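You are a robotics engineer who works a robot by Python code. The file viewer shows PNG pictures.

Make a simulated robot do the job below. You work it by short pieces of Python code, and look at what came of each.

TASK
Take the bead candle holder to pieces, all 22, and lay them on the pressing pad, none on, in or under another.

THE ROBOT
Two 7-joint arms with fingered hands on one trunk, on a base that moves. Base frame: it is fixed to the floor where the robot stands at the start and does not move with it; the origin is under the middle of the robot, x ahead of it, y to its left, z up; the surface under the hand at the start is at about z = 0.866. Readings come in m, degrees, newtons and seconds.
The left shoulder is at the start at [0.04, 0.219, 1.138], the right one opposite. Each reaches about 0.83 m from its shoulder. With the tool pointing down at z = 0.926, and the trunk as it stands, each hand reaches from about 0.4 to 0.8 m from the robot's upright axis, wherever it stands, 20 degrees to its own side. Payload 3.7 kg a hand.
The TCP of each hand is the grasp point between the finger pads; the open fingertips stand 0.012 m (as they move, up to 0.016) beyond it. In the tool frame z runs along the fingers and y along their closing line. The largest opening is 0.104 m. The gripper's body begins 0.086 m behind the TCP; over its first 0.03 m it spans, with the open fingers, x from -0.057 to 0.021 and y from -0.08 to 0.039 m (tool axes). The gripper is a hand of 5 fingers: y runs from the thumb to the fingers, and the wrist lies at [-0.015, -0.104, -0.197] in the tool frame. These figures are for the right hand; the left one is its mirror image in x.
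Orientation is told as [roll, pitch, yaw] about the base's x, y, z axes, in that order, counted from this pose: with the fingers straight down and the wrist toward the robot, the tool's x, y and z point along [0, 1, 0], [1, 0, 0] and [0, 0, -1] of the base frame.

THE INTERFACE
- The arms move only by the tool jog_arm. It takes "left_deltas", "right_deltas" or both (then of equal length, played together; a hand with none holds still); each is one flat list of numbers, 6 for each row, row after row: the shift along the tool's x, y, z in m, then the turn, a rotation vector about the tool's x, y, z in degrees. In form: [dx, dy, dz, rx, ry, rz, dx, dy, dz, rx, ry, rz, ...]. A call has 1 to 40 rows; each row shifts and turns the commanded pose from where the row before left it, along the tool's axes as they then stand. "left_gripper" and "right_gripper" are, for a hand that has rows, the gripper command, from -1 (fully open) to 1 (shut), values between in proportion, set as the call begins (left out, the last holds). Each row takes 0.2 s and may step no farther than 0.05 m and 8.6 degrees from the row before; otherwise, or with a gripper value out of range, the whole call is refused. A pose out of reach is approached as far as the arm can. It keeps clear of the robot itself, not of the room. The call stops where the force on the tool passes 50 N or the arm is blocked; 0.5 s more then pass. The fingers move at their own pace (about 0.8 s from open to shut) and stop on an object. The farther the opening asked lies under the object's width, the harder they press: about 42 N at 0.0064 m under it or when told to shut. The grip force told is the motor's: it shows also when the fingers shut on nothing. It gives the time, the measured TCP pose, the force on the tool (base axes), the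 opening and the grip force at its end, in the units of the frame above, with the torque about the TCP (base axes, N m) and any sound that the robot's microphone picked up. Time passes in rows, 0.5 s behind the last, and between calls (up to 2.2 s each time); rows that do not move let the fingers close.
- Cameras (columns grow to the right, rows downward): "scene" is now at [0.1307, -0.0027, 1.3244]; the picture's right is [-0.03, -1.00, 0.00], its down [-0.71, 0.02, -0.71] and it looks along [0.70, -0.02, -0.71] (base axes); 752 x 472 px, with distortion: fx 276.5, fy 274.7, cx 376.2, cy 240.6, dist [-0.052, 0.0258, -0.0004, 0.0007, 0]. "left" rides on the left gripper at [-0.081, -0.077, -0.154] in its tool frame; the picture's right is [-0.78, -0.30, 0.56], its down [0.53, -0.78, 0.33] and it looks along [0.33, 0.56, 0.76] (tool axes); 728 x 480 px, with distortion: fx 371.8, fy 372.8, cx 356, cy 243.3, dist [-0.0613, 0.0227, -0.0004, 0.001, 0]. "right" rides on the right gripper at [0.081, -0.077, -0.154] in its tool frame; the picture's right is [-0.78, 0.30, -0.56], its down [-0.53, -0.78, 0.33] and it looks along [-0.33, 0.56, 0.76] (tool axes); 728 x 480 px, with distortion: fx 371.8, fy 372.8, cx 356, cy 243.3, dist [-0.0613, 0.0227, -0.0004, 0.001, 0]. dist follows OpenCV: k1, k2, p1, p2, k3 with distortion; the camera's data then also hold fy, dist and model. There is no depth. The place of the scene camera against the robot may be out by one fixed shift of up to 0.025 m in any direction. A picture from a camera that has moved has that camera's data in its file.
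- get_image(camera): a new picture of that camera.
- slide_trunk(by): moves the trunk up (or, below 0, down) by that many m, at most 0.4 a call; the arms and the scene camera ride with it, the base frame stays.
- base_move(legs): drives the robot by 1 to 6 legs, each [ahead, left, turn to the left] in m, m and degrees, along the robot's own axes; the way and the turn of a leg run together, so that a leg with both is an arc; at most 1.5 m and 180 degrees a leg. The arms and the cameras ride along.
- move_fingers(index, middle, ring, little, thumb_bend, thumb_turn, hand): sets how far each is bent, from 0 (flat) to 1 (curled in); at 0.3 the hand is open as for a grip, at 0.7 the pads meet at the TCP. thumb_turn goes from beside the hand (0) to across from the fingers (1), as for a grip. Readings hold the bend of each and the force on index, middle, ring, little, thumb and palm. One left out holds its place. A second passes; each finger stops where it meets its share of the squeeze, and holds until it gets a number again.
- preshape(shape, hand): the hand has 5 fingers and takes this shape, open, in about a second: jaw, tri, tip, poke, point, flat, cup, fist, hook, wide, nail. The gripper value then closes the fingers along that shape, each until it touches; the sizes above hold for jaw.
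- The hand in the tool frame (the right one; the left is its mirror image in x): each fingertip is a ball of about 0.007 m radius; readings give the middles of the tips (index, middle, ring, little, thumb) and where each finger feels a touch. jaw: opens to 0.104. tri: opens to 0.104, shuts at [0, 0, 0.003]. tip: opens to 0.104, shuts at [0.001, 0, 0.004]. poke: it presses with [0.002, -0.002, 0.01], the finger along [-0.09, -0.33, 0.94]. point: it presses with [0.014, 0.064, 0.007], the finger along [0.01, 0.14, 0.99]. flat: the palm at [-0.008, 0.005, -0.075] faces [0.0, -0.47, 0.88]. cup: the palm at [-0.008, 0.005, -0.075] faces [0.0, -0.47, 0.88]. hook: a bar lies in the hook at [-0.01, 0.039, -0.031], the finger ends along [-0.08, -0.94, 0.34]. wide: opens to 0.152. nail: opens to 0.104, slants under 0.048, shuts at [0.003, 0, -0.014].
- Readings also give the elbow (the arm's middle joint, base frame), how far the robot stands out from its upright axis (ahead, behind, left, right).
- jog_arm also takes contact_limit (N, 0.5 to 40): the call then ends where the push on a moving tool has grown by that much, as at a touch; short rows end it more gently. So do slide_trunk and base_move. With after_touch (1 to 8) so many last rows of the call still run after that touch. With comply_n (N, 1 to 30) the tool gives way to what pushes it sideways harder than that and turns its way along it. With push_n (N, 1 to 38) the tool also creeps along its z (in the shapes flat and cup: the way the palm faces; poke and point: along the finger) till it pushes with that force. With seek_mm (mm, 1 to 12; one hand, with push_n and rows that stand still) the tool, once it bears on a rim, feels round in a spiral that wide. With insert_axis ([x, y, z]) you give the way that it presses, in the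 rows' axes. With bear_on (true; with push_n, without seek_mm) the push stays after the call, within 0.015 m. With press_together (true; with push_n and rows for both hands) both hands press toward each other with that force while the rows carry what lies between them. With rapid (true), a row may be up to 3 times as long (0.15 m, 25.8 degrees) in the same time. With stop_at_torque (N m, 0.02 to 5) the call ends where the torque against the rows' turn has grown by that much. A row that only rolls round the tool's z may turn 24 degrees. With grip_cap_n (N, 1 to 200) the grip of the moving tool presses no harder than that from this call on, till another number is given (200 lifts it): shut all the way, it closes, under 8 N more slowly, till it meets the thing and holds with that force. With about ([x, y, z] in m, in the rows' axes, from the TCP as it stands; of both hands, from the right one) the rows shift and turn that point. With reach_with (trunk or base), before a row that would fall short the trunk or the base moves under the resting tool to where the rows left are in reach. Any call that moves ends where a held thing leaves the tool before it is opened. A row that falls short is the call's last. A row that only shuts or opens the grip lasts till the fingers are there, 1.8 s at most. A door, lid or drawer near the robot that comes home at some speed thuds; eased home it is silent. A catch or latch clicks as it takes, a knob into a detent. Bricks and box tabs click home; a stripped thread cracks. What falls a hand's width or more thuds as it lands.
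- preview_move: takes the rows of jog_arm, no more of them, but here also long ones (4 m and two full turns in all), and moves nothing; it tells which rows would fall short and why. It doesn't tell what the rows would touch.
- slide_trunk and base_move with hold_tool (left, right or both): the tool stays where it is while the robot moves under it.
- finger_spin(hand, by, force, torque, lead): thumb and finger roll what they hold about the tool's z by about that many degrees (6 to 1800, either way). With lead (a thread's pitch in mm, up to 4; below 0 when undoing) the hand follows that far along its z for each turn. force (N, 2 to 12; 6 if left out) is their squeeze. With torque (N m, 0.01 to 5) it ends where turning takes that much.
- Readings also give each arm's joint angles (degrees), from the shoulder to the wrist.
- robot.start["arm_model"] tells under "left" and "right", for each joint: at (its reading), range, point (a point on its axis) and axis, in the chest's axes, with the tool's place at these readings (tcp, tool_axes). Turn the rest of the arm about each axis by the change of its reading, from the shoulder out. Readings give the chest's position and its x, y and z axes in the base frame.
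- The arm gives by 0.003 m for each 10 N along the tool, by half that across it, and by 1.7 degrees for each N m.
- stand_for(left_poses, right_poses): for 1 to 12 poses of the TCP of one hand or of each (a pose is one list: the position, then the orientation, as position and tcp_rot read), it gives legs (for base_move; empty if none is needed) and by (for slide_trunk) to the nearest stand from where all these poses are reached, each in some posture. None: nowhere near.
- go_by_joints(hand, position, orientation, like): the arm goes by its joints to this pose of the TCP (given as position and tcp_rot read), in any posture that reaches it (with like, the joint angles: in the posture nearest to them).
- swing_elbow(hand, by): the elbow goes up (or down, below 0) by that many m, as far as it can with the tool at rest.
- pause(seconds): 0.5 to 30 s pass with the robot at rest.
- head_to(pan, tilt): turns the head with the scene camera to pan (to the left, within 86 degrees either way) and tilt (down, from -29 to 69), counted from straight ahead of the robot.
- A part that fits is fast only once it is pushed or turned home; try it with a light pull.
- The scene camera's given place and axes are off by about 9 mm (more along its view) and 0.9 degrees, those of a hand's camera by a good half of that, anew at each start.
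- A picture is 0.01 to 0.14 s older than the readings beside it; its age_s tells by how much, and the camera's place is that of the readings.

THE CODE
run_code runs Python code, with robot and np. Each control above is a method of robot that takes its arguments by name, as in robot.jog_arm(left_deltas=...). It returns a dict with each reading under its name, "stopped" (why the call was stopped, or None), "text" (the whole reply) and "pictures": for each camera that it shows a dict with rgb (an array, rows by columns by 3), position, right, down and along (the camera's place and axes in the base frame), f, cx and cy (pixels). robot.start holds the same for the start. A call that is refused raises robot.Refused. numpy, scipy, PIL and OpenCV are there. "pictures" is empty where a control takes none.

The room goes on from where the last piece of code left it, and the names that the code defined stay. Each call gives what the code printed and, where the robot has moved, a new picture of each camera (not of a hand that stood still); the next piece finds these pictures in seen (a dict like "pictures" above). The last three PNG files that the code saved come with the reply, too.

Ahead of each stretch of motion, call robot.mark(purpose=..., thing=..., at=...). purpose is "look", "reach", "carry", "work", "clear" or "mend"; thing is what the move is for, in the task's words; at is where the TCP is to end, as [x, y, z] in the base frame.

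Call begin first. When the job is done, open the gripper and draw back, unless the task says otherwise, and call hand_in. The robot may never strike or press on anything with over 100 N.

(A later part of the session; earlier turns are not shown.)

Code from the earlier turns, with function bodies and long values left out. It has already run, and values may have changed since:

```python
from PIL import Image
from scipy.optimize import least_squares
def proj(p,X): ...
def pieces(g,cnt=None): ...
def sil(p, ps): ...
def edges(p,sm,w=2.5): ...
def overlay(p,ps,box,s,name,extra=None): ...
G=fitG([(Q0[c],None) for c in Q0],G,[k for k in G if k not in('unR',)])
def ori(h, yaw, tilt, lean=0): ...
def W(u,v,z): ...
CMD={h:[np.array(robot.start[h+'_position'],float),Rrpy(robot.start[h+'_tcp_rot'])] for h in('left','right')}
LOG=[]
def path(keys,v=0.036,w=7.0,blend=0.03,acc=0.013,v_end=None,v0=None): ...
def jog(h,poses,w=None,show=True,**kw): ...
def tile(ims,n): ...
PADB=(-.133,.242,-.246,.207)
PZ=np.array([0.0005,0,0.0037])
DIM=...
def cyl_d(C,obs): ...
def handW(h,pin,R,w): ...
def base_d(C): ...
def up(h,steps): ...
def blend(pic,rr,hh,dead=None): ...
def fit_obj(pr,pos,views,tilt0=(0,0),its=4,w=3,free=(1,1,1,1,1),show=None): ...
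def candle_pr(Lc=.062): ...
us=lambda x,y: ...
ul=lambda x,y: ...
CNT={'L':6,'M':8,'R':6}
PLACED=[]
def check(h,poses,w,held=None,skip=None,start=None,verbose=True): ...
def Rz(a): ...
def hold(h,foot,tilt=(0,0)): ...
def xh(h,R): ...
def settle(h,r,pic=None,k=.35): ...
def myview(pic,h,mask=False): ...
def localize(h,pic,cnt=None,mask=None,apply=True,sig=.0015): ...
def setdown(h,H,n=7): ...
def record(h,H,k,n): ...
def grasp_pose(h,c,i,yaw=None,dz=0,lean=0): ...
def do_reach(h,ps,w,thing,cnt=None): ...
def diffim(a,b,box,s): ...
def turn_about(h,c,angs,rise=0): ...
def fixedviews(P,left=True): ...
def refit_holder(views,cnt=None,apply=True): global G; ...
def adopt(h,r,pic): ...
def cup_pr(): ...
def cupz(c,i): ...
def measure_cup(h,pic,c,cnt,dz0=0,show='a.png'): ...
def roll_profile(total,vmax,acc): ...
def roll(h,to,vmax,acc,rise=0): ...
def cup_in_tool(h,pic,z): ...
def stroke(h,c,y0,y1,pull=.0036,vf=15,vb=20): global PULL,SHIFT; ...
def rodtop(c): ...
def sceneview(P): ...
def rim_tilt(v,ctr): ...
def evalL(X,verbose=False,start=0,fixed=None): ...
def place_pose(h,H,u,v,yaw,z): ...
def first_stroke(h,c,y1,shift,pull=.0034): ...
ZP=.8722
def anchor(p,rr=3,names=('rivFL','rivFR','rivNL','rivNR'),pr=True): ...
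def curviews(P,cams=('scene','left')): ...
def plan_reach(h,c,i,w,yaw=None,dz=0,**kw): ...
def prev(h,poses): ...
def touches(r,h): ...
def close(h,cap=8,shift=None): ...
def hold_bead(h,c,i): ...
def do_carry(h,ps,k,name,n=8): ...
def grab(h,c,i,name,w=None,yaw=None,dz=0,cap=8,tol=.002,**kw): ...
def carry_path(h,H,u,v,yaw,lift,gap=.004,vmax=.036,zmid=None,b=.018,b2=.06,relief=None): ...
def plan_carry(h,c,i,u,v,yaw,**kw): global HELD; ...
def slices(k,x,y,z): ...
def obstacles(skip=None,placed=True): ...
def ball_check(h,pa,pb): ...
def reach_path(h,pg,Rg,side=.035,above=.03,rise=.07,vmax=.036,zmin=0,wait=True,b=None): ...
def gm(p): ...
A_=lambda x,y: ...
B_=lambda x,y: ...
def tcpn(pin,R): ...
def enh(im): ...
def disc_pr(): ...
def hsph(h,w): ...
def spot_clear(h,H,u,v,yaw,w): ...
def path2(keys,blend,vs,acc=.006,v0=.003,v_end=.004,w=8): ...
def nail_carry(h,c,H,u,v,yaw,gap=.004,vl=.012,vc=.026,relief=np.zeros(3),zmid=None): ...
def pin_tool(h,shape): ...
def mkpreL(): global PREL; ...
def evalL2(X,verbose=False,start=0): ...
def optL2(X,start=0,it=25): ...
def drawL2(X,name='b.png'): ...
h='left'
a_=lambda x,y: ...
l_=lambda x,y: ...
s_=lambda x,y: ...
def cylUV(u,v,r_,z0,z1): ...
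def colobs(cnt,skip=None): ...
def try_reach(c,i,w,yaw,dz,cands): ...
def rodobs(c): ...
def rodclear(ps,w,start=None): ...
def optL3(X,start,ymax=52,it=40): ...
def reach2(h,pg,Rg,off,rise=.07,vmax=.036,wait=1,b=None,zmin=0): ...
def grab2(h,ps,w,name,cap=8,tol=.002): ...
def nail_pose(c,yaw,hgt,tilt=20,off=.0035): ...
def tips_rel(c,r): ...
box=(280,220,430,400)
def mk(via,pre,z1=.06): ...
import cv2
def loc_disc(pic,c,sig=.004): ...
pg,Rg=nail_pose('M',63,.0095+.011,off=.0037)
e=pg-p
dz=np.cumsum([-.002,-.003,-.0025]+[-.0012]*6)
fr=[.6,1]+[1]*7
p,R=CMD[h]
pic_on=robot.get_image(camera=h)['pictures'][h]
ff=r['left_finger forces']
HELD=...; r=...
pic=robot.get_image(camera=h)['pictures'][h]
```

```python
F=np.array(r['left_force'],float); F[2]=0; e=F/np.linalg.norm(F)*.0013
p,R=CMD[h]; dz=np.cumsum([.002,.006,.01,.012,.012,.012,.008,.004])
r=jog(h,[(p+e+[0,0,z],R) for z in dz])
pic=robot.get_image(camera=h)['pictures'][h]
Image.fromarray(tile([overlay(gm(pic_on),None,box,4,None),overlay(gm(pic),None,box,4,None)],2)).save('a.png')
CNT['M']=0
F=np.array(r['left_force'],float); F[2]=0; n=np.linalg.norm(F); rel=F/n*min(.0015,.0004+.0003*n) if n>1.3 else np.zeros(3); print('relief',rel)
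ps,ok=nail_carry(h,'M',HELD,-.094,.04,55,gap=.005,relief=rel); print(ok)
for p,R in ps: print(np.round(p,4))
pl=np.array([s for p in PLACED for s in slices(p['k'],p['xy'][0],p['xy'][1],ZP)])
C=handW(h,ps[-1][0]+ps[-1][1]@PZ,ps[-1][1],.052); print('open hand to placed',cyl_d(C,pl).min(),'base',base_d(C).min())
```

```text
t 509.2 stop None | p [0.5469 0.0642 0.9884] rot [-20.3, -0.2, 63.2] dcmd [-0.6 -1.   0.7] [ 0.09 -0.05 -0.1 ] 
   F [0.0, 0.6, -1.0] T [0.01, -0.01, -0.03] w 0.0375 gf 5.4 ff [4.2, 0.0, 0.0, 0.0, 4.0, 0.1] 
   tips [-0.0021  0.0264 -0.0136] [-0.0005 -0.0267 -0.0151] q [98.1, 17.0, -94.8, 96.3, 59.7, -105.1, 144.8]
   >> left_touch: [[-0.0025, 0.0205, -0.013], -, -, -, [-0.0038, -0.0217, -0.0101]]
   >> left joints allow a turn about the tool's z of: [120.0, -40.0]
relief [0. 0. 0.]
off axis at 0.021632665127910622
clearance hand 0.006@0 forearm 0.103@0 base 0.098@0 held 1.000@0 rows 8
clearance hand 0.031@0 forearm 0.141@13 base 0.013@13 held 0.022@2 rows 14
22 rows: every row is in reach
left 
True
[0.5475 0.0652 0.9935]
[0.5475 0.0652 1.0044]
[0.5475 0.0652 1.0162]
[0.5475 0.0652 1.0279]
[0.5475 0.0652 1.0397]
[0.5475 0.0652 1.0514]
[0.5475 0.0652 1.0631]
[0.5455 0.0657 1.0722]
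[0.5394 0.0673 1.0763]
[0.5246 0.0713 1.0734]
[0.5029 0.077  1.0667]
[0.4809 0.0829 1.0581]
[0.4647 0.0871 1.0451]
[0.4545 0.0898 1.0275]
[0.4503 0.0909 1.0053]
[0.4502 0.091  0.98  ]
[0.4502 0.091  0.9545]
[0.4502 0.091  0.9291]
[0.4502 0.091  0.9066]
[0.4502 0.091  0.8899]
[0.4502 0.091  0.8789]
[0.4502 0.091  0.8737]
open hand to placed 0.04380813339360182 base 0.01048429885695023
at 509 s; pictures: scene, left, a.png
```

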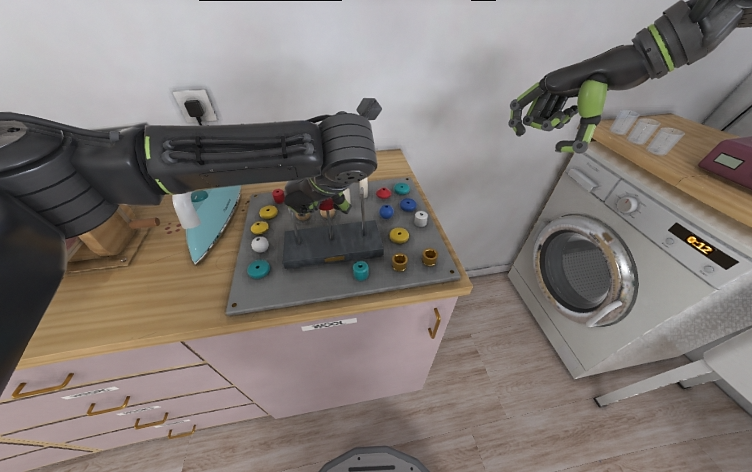

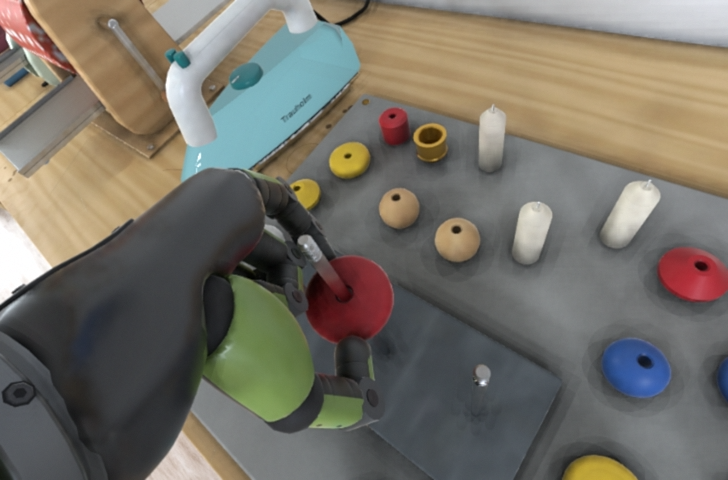

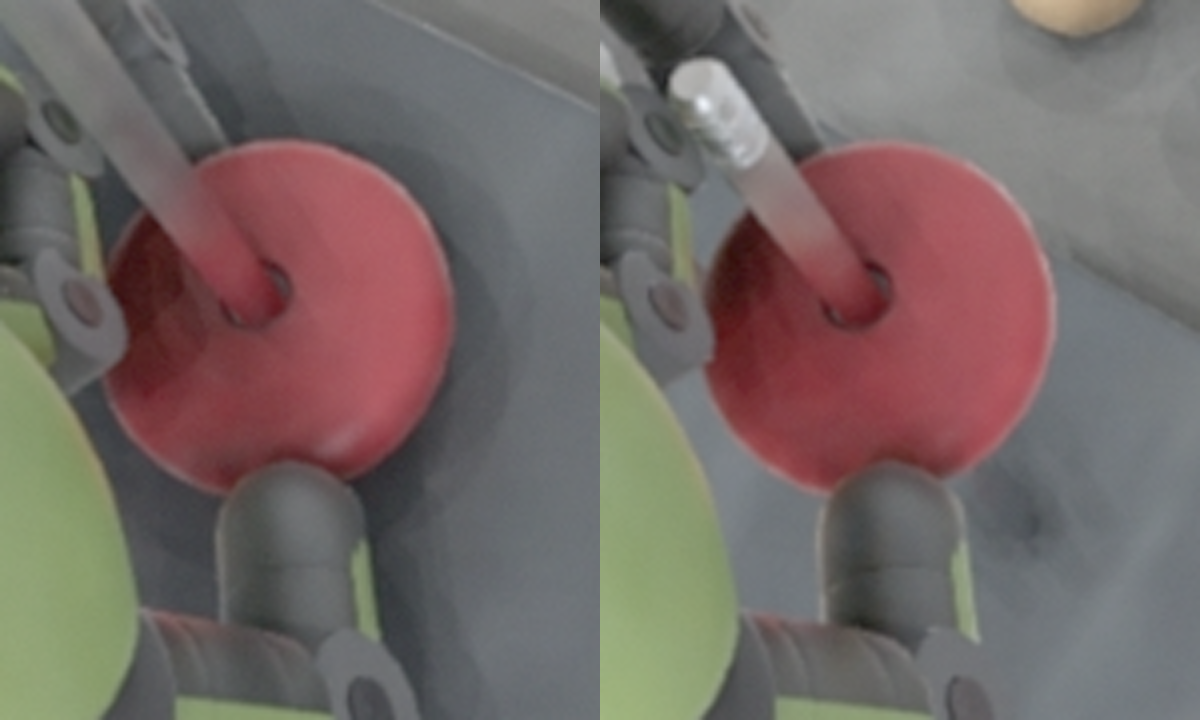

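```python
r=do_carry(h,ps,'disc','red disc bead (bottom of the middle rod)')
pic=robot.get_image(camera=h)['pictures'][h]
Image.fromarray(tile([overlay(gm(pic_on),None,box,4,None),overlay(gm(pic),None,box,4,None)],2)).save('a.png')
```

```text
t 513.9 stop None | p [0.4485 0.0908 0.8751] rot [-20.0, 0.1, 55.0] dcmd [-1.7 -0.2  1.4] [ 0.01  0.36 -0.  ] 
   F [0.9, -0.7, -0.4] T [-0.03, -0.01, -0.01] w 0.0376 gf 5.2 ff [3.6, 0.0, 0.1, 0.0, 3.8, 0.0] 
   tips [-0.0021  0.0264 -0.0136] [-0.0005 -0.0267 -0.0151] q [94.0, 23.3, -112.8, 120.7, 50.7, -97.3, 163.5]
   >> left_touch: [[-0.0035, 0.021, -0.013], -, -, -, [-0.005, -0.0204, -0.0092]]
   >> left joints allow a turn about the tool's z of: [360.0, -20.0]
pose err [-1.7 -0.2  1.4]
setdown: stopped in row 6  foot [0.4494 0.0905 0.8713] F [-0.2, 1.7, -0.8] w 0.0376 []
at 516 s; pictures: scene, left, a.png
```

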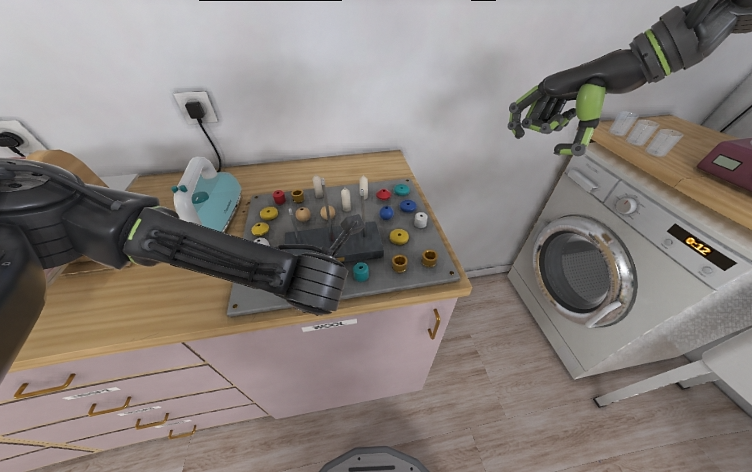

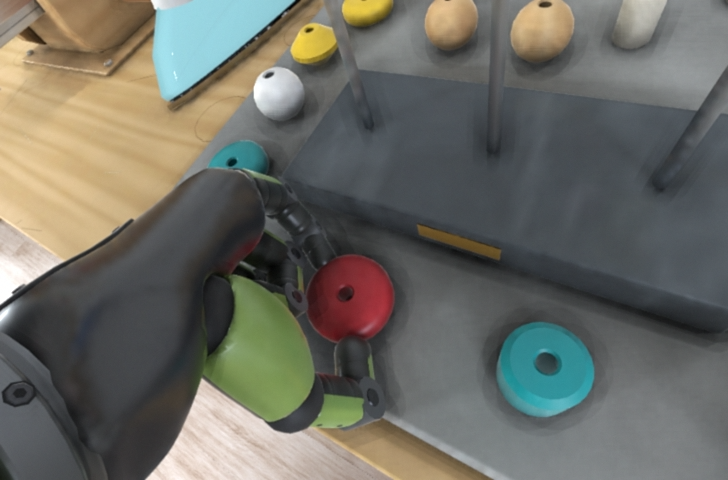

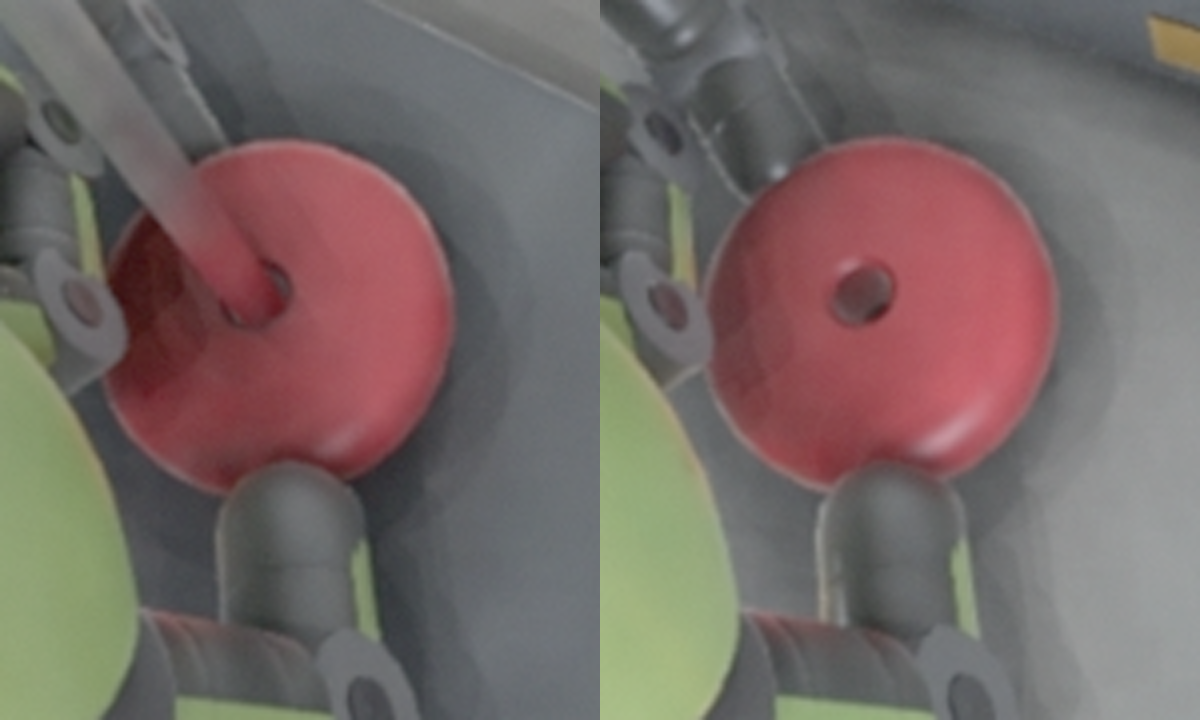

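```python
p0,R_=CMD[h]; park=np.array([.45,.24,1.13]); Rp=ori(h,20,20)
first=[(p0+[0,0,.001],R_),(p0+[0,0,.002],R_),(p0+[0,0,.003],R_)]
rest=path([first[-1],(p0+[0,0,.15],R_),(park,Rp)],blend=[.06],v=.036,acc=.009,v0=.005,v_end=.004,w=8)
n=[j for j,(p,R) in enumerate(rest) if p[2]>p0[2]+.075][0]+1
psA=first+rest[:n]; psB=rest[n:]
check(h,psA,.051); check(h,psB,.104,start=psA[-1]); pv=prev(h,psA+psB); print(rodclear(psA,.051),rodclear(psB,.104,start=psA[-1]))
if 'every row' in pv['text']:
    robot.mark(purpose='clear',thing='red disc bead (bottom of the middle rod)',at=list(park))
    r=jog(h,psA,w=.0508)
    if not r['stopped']:
        psB=path([CMD[h],(p0+[0,0,.16],R_),(park,Rp)],blend=[.06],v=.036,acc=.011,v0=.008,v_end=.004,w=8)
        r=jog(h,psB,w=.104,right_deltas=[0]*6*len(psB),right_gripper=-1,grip_cap_n=200)
        print(r['right_width'],r['right_position'])
P={c:robot.get_image(camera=c)['pictures'][c] for c in ('scene','right','left')}
Image.fromarray(P['scene']['rgb'][140:340,150:500]).resize((1400,800),Image.LANCZOS).save('a.png')
Image.fromarray(P['right']['rgb']).resize((1456,960),Image.LANCZOS).save('b.png')
Image.fromarray(P['left']['rgb']).resize((1456,960),Image.LANCZOS).save('c.png')
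```

```text
clearance hand -0.005@0 forearm 0.126@0 base 0.011@0 held 1.000@0 rows 8
clearance hand 0.045@0 forearm 0.168@0 base 0.090@0 held 1.000@0 rows 9
17 rows: every row is in reach
left 
{'L': array([56, 56, 56, 56, 56, 56, 56, 56]), 'M': array([89, 89, 89, 88, 88, 88, 88, 88]), 'R': array([105, 105, 105, 106, 107, 112, 121, 136])} {'L': array([ 45,  56,  72,  92, 117, 142, 164, 179, 187]), 'M': array([ 92,  98, 108, 123, 144, 167, 187, 201, 208]), 'R': array([141, 145, 158, 180, 208, 237, 263, 278, 286])}
t 518.3 stop None | p [0.4479 0.0896 0.9731] rot [-19.9, 0.0, 55.0] dcmd [-1.6 -1.8  0.7] [ 0.14  0.02 -0.  ] 
   F [0.8, 0.0, 0.8] T [0.01, -0.01, -0.02] w 0.0507 gf 0.1 ff [0.0, 0.0, 0.0, 0.1, 0.0, 0.0] 
   tips [-0.0004  0.0323 -0.0116] [ 0.0005 -0.033  -0.013 ] q [104.6, 26.0, -102.6, 123.5, 64.4, -102.5, 156.9]
   >> left joints allow a turn about the tool's z of: [120.0, -20.0]
t 521.3 stop None | p [0.4494 0.2379 1.1301] rot [-20.4, -0.3, 20.2] dcmd [-0.6 -2.1  0.1] [-0.27 -0.42  0.2 ] 
   F [-0.1, 0.1, 0.3] T [-0.01, 0.01, 0.01] w 0.1012 gf 0.1 ff [0.1, 0.1, 0.0, 0.0, 0.0, 0.0] 
   tips [-0.0002  0.056   0.003 ] [-0.0001 -0.0598  0.002 ] q [121.8, 67.6, -89.9, 121.4, 83.8, -81.8, 82.2]
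   >> left joints allow a turn about the tool's z of: [220.0, -130.0]
   >> right joints allow a turn about the tool's z of: [140.0, -60.0]
0.0993 [0.4999, -0.268, 1.1288]
at 521 s; pictures: scene, right, left, a.png, b.png, c.png
```

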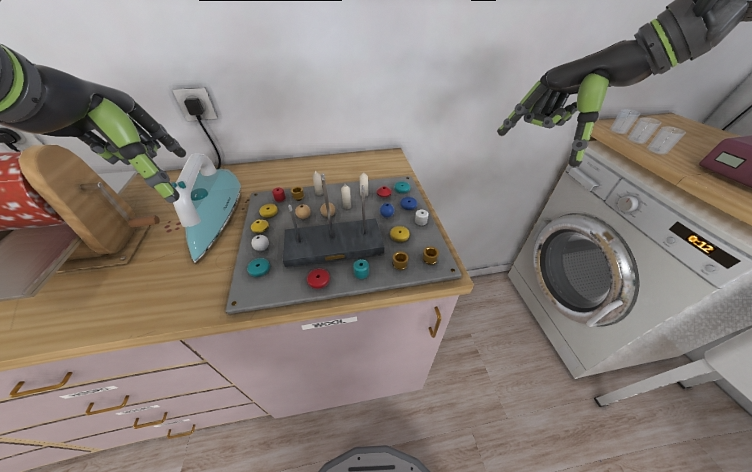

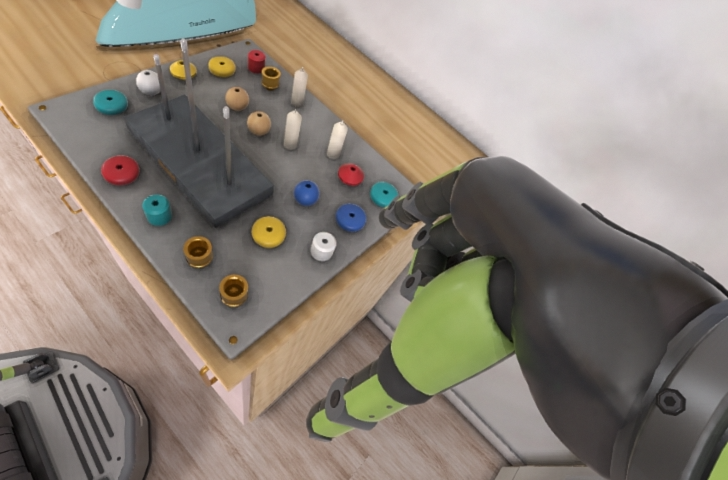

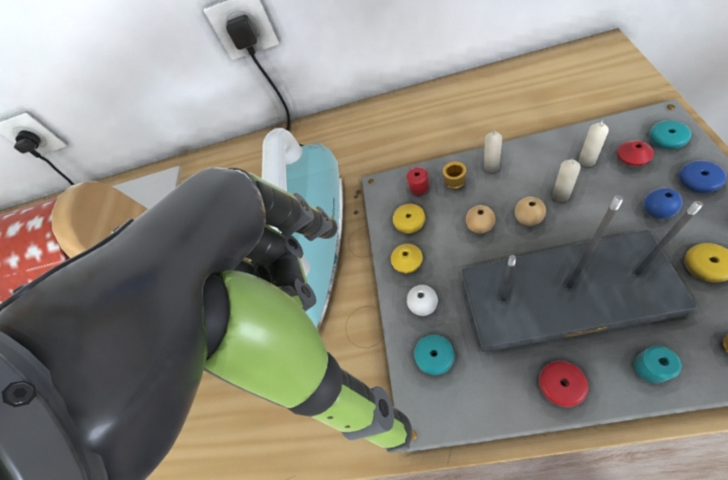

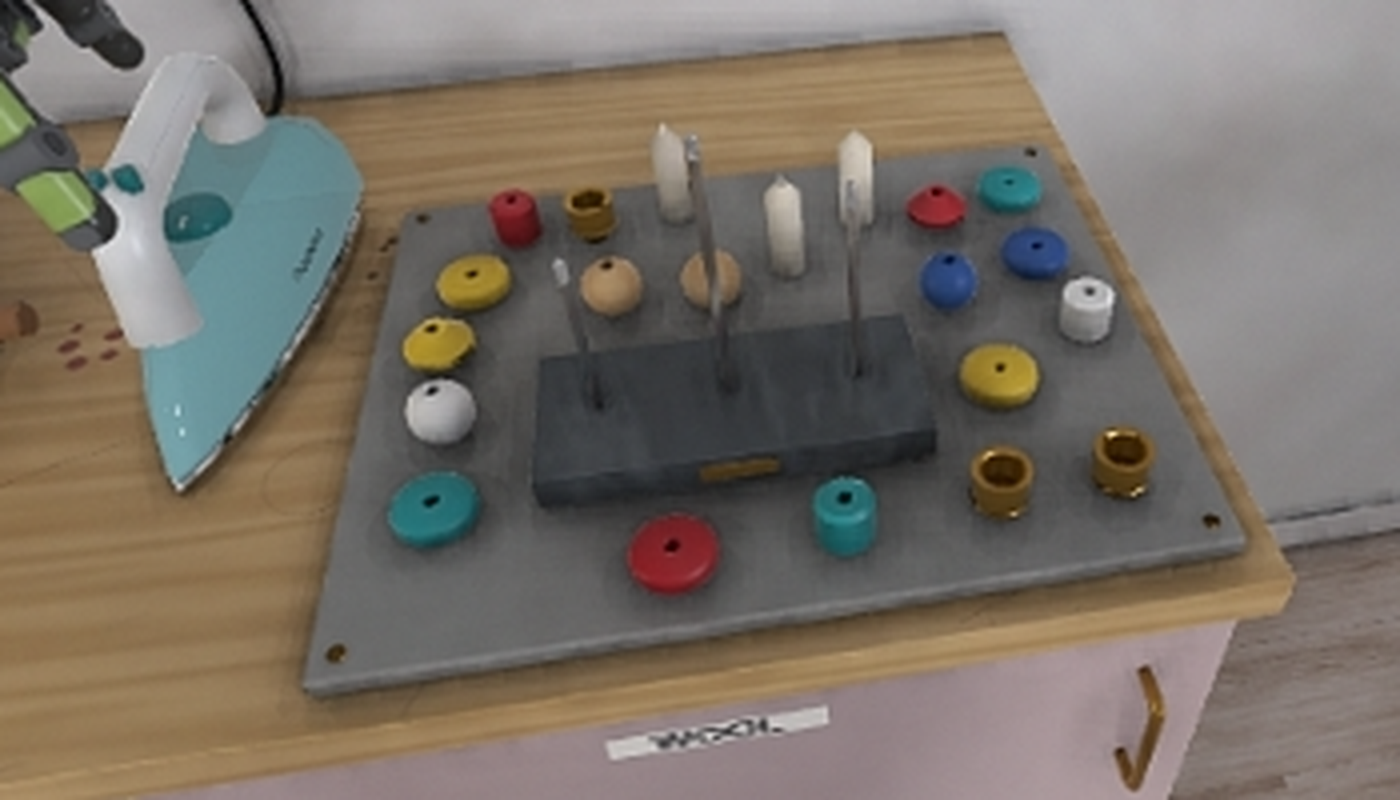

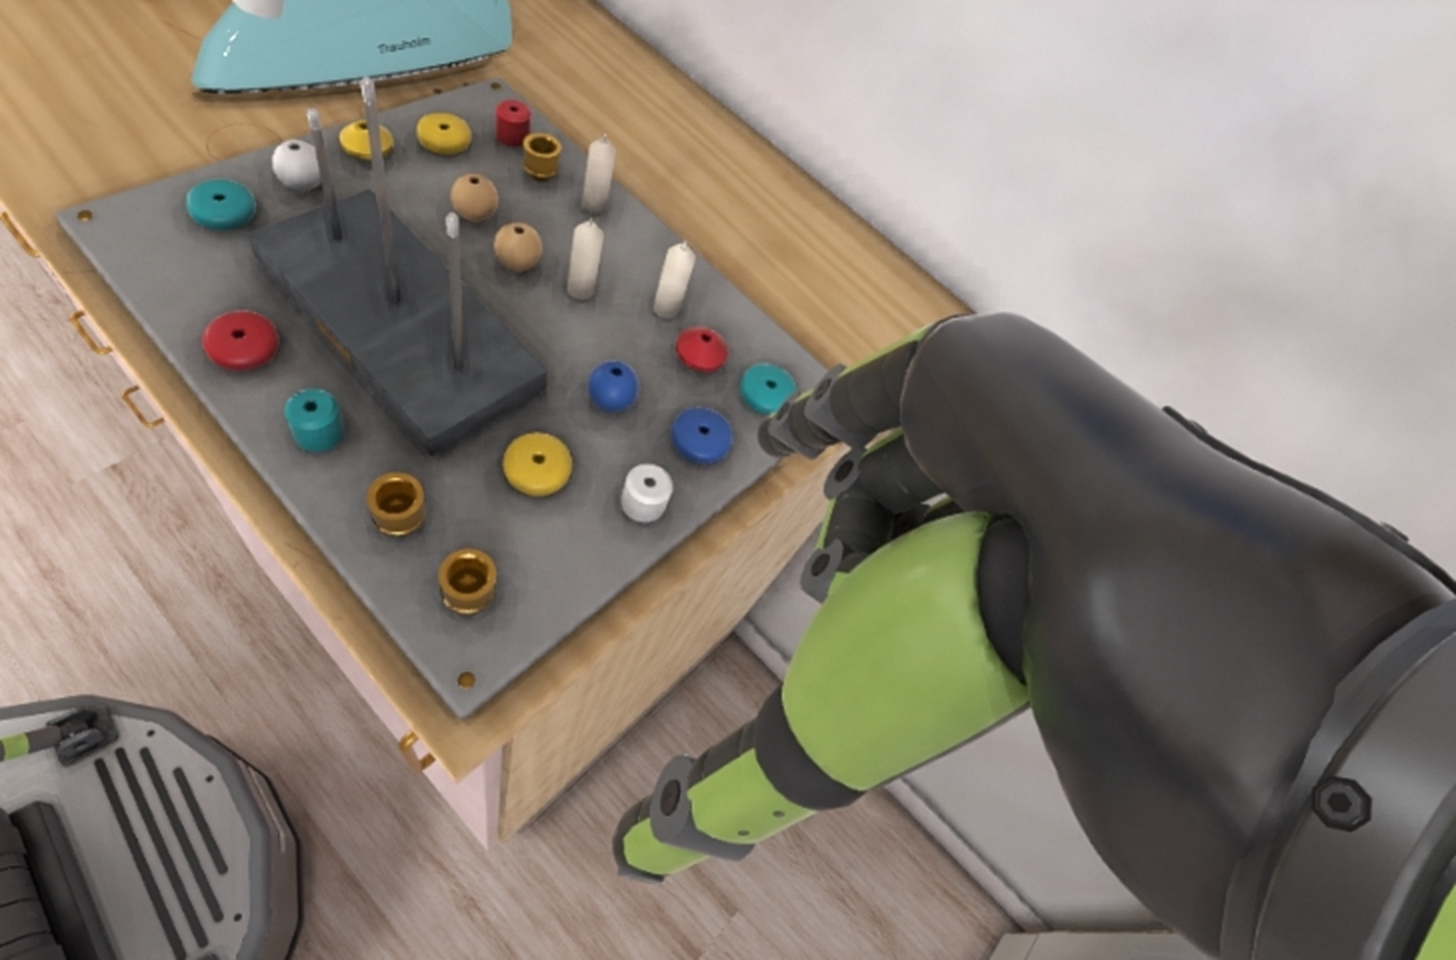

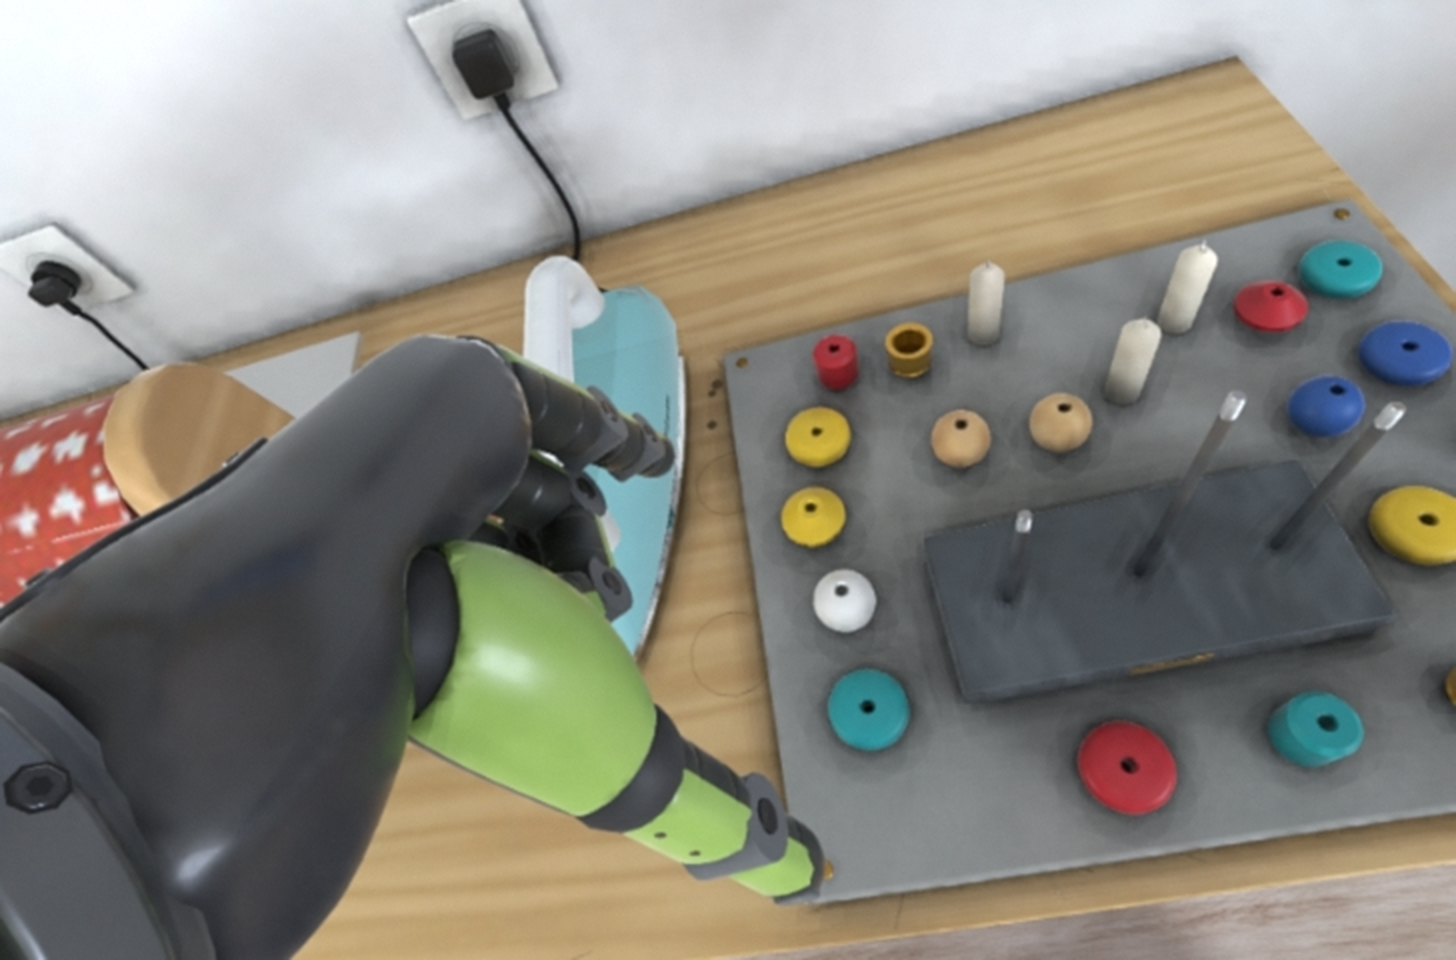

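```python
s0=robot.start['pictures']['scene']; s1=P['scene']
print(s0['position'],s1['position'],np.round(s0['along'],3),np.round(s1['along'],3))
Image.fromarray(np.vstack([s0['rgb'],s1['rgb']])).resize((1128,1416),Image.LANCZOS).save('a.png')
XY=np.array([p['xy'] for p in PLACED]); RR=np.array([DIM[p['k']][0] for p in PLACED])
D=np.linalg.norm(XY[:,None]-XY[None],axis=2)-RR[:,None]-RR[None]+np.eye(len(XY))
o=W(0,0,ZP)[:2]; eu=W(1,0,ZP)[:2]-o; ev=W(0,1,ZP)[:2]-o; U=(XY-o)@eu; V=(XY-o)@ev
edge=np.min([U-PADB[0],PADB[1]-U,V-PADB[2],PADB[3]-V],axis=0)-RR
gb=np.linalg.norm(np.maximum(np.abs(np.c_[U,V])-[.047,.105],0),axis=1)-RR
print(len(PLACED),'min gap',D.min().round(3),'min edge',edge.min().round(3),'min to base',gb.min().round(3))
print('sounds:',[(q['clock'],l) for q in LOG for l in q['text'].split('\n') if 'sound' in l or 'heard' in l or 'thud' in l])
```

```text
[ 0.1307 -0.0027  1.3244] [ 0.13   -0.0038  1.3234] [ 0.705 -0.025 -0.709] [ 0.705 -0.024 -0.708]
21 min gap 0.019 min edge 0.016 min to base 0.024
sounds: []
at 521 s; pictures: a.png
```

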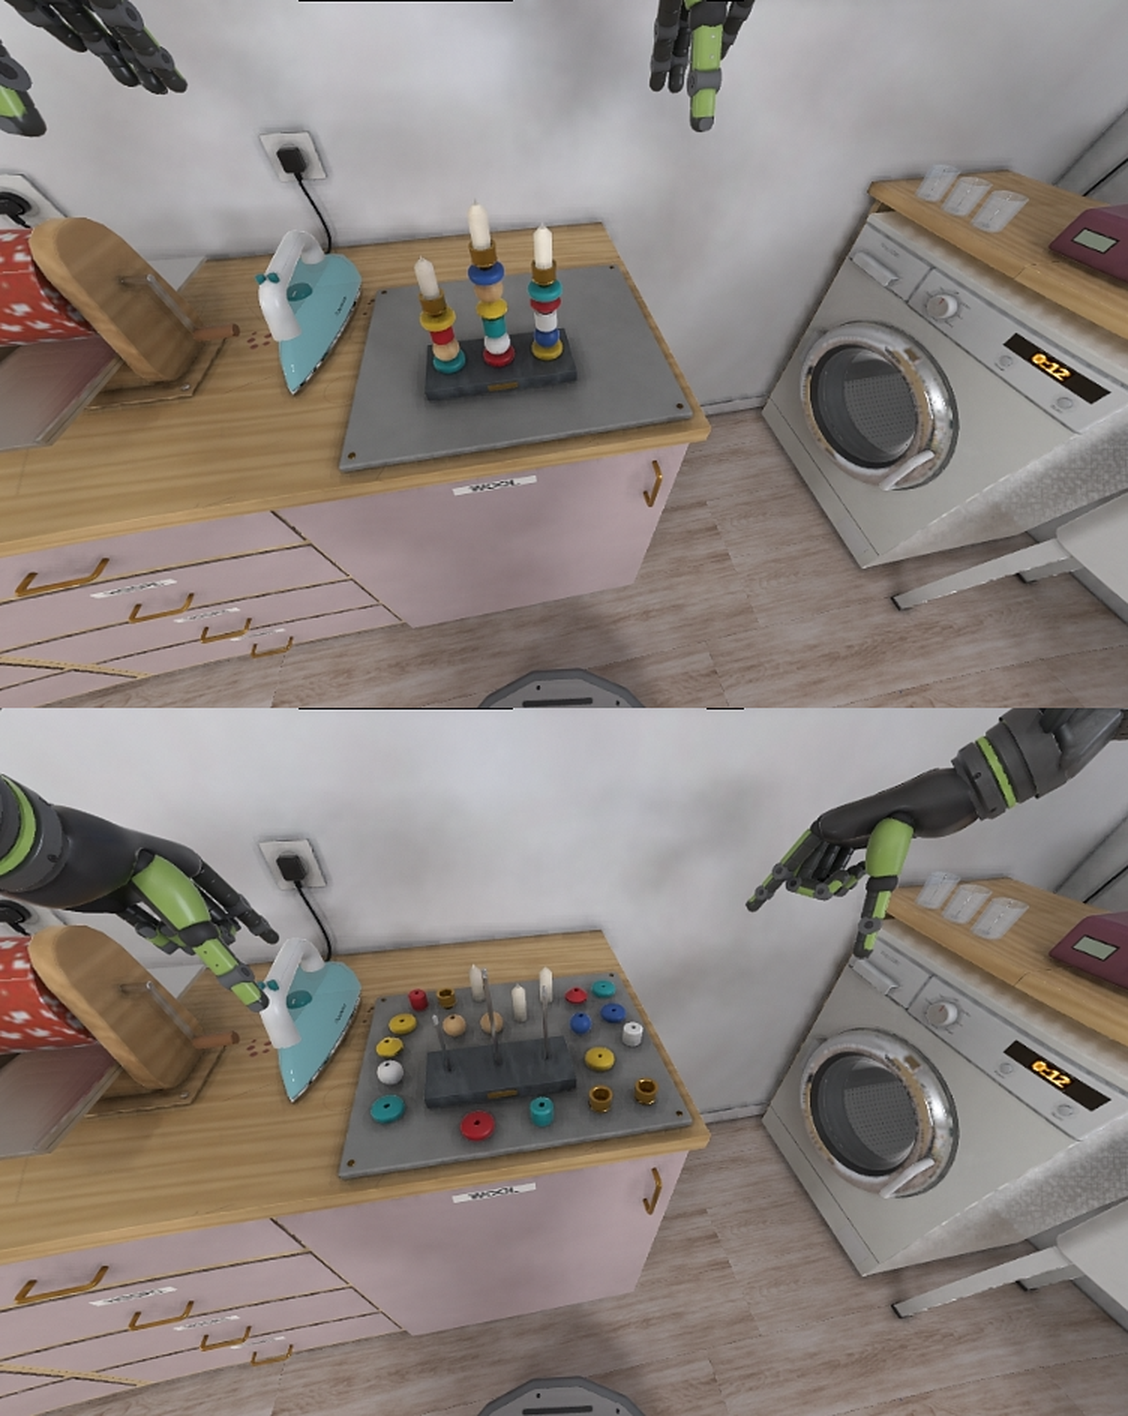

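Request:
hand_in()

```text
Handed in.
```

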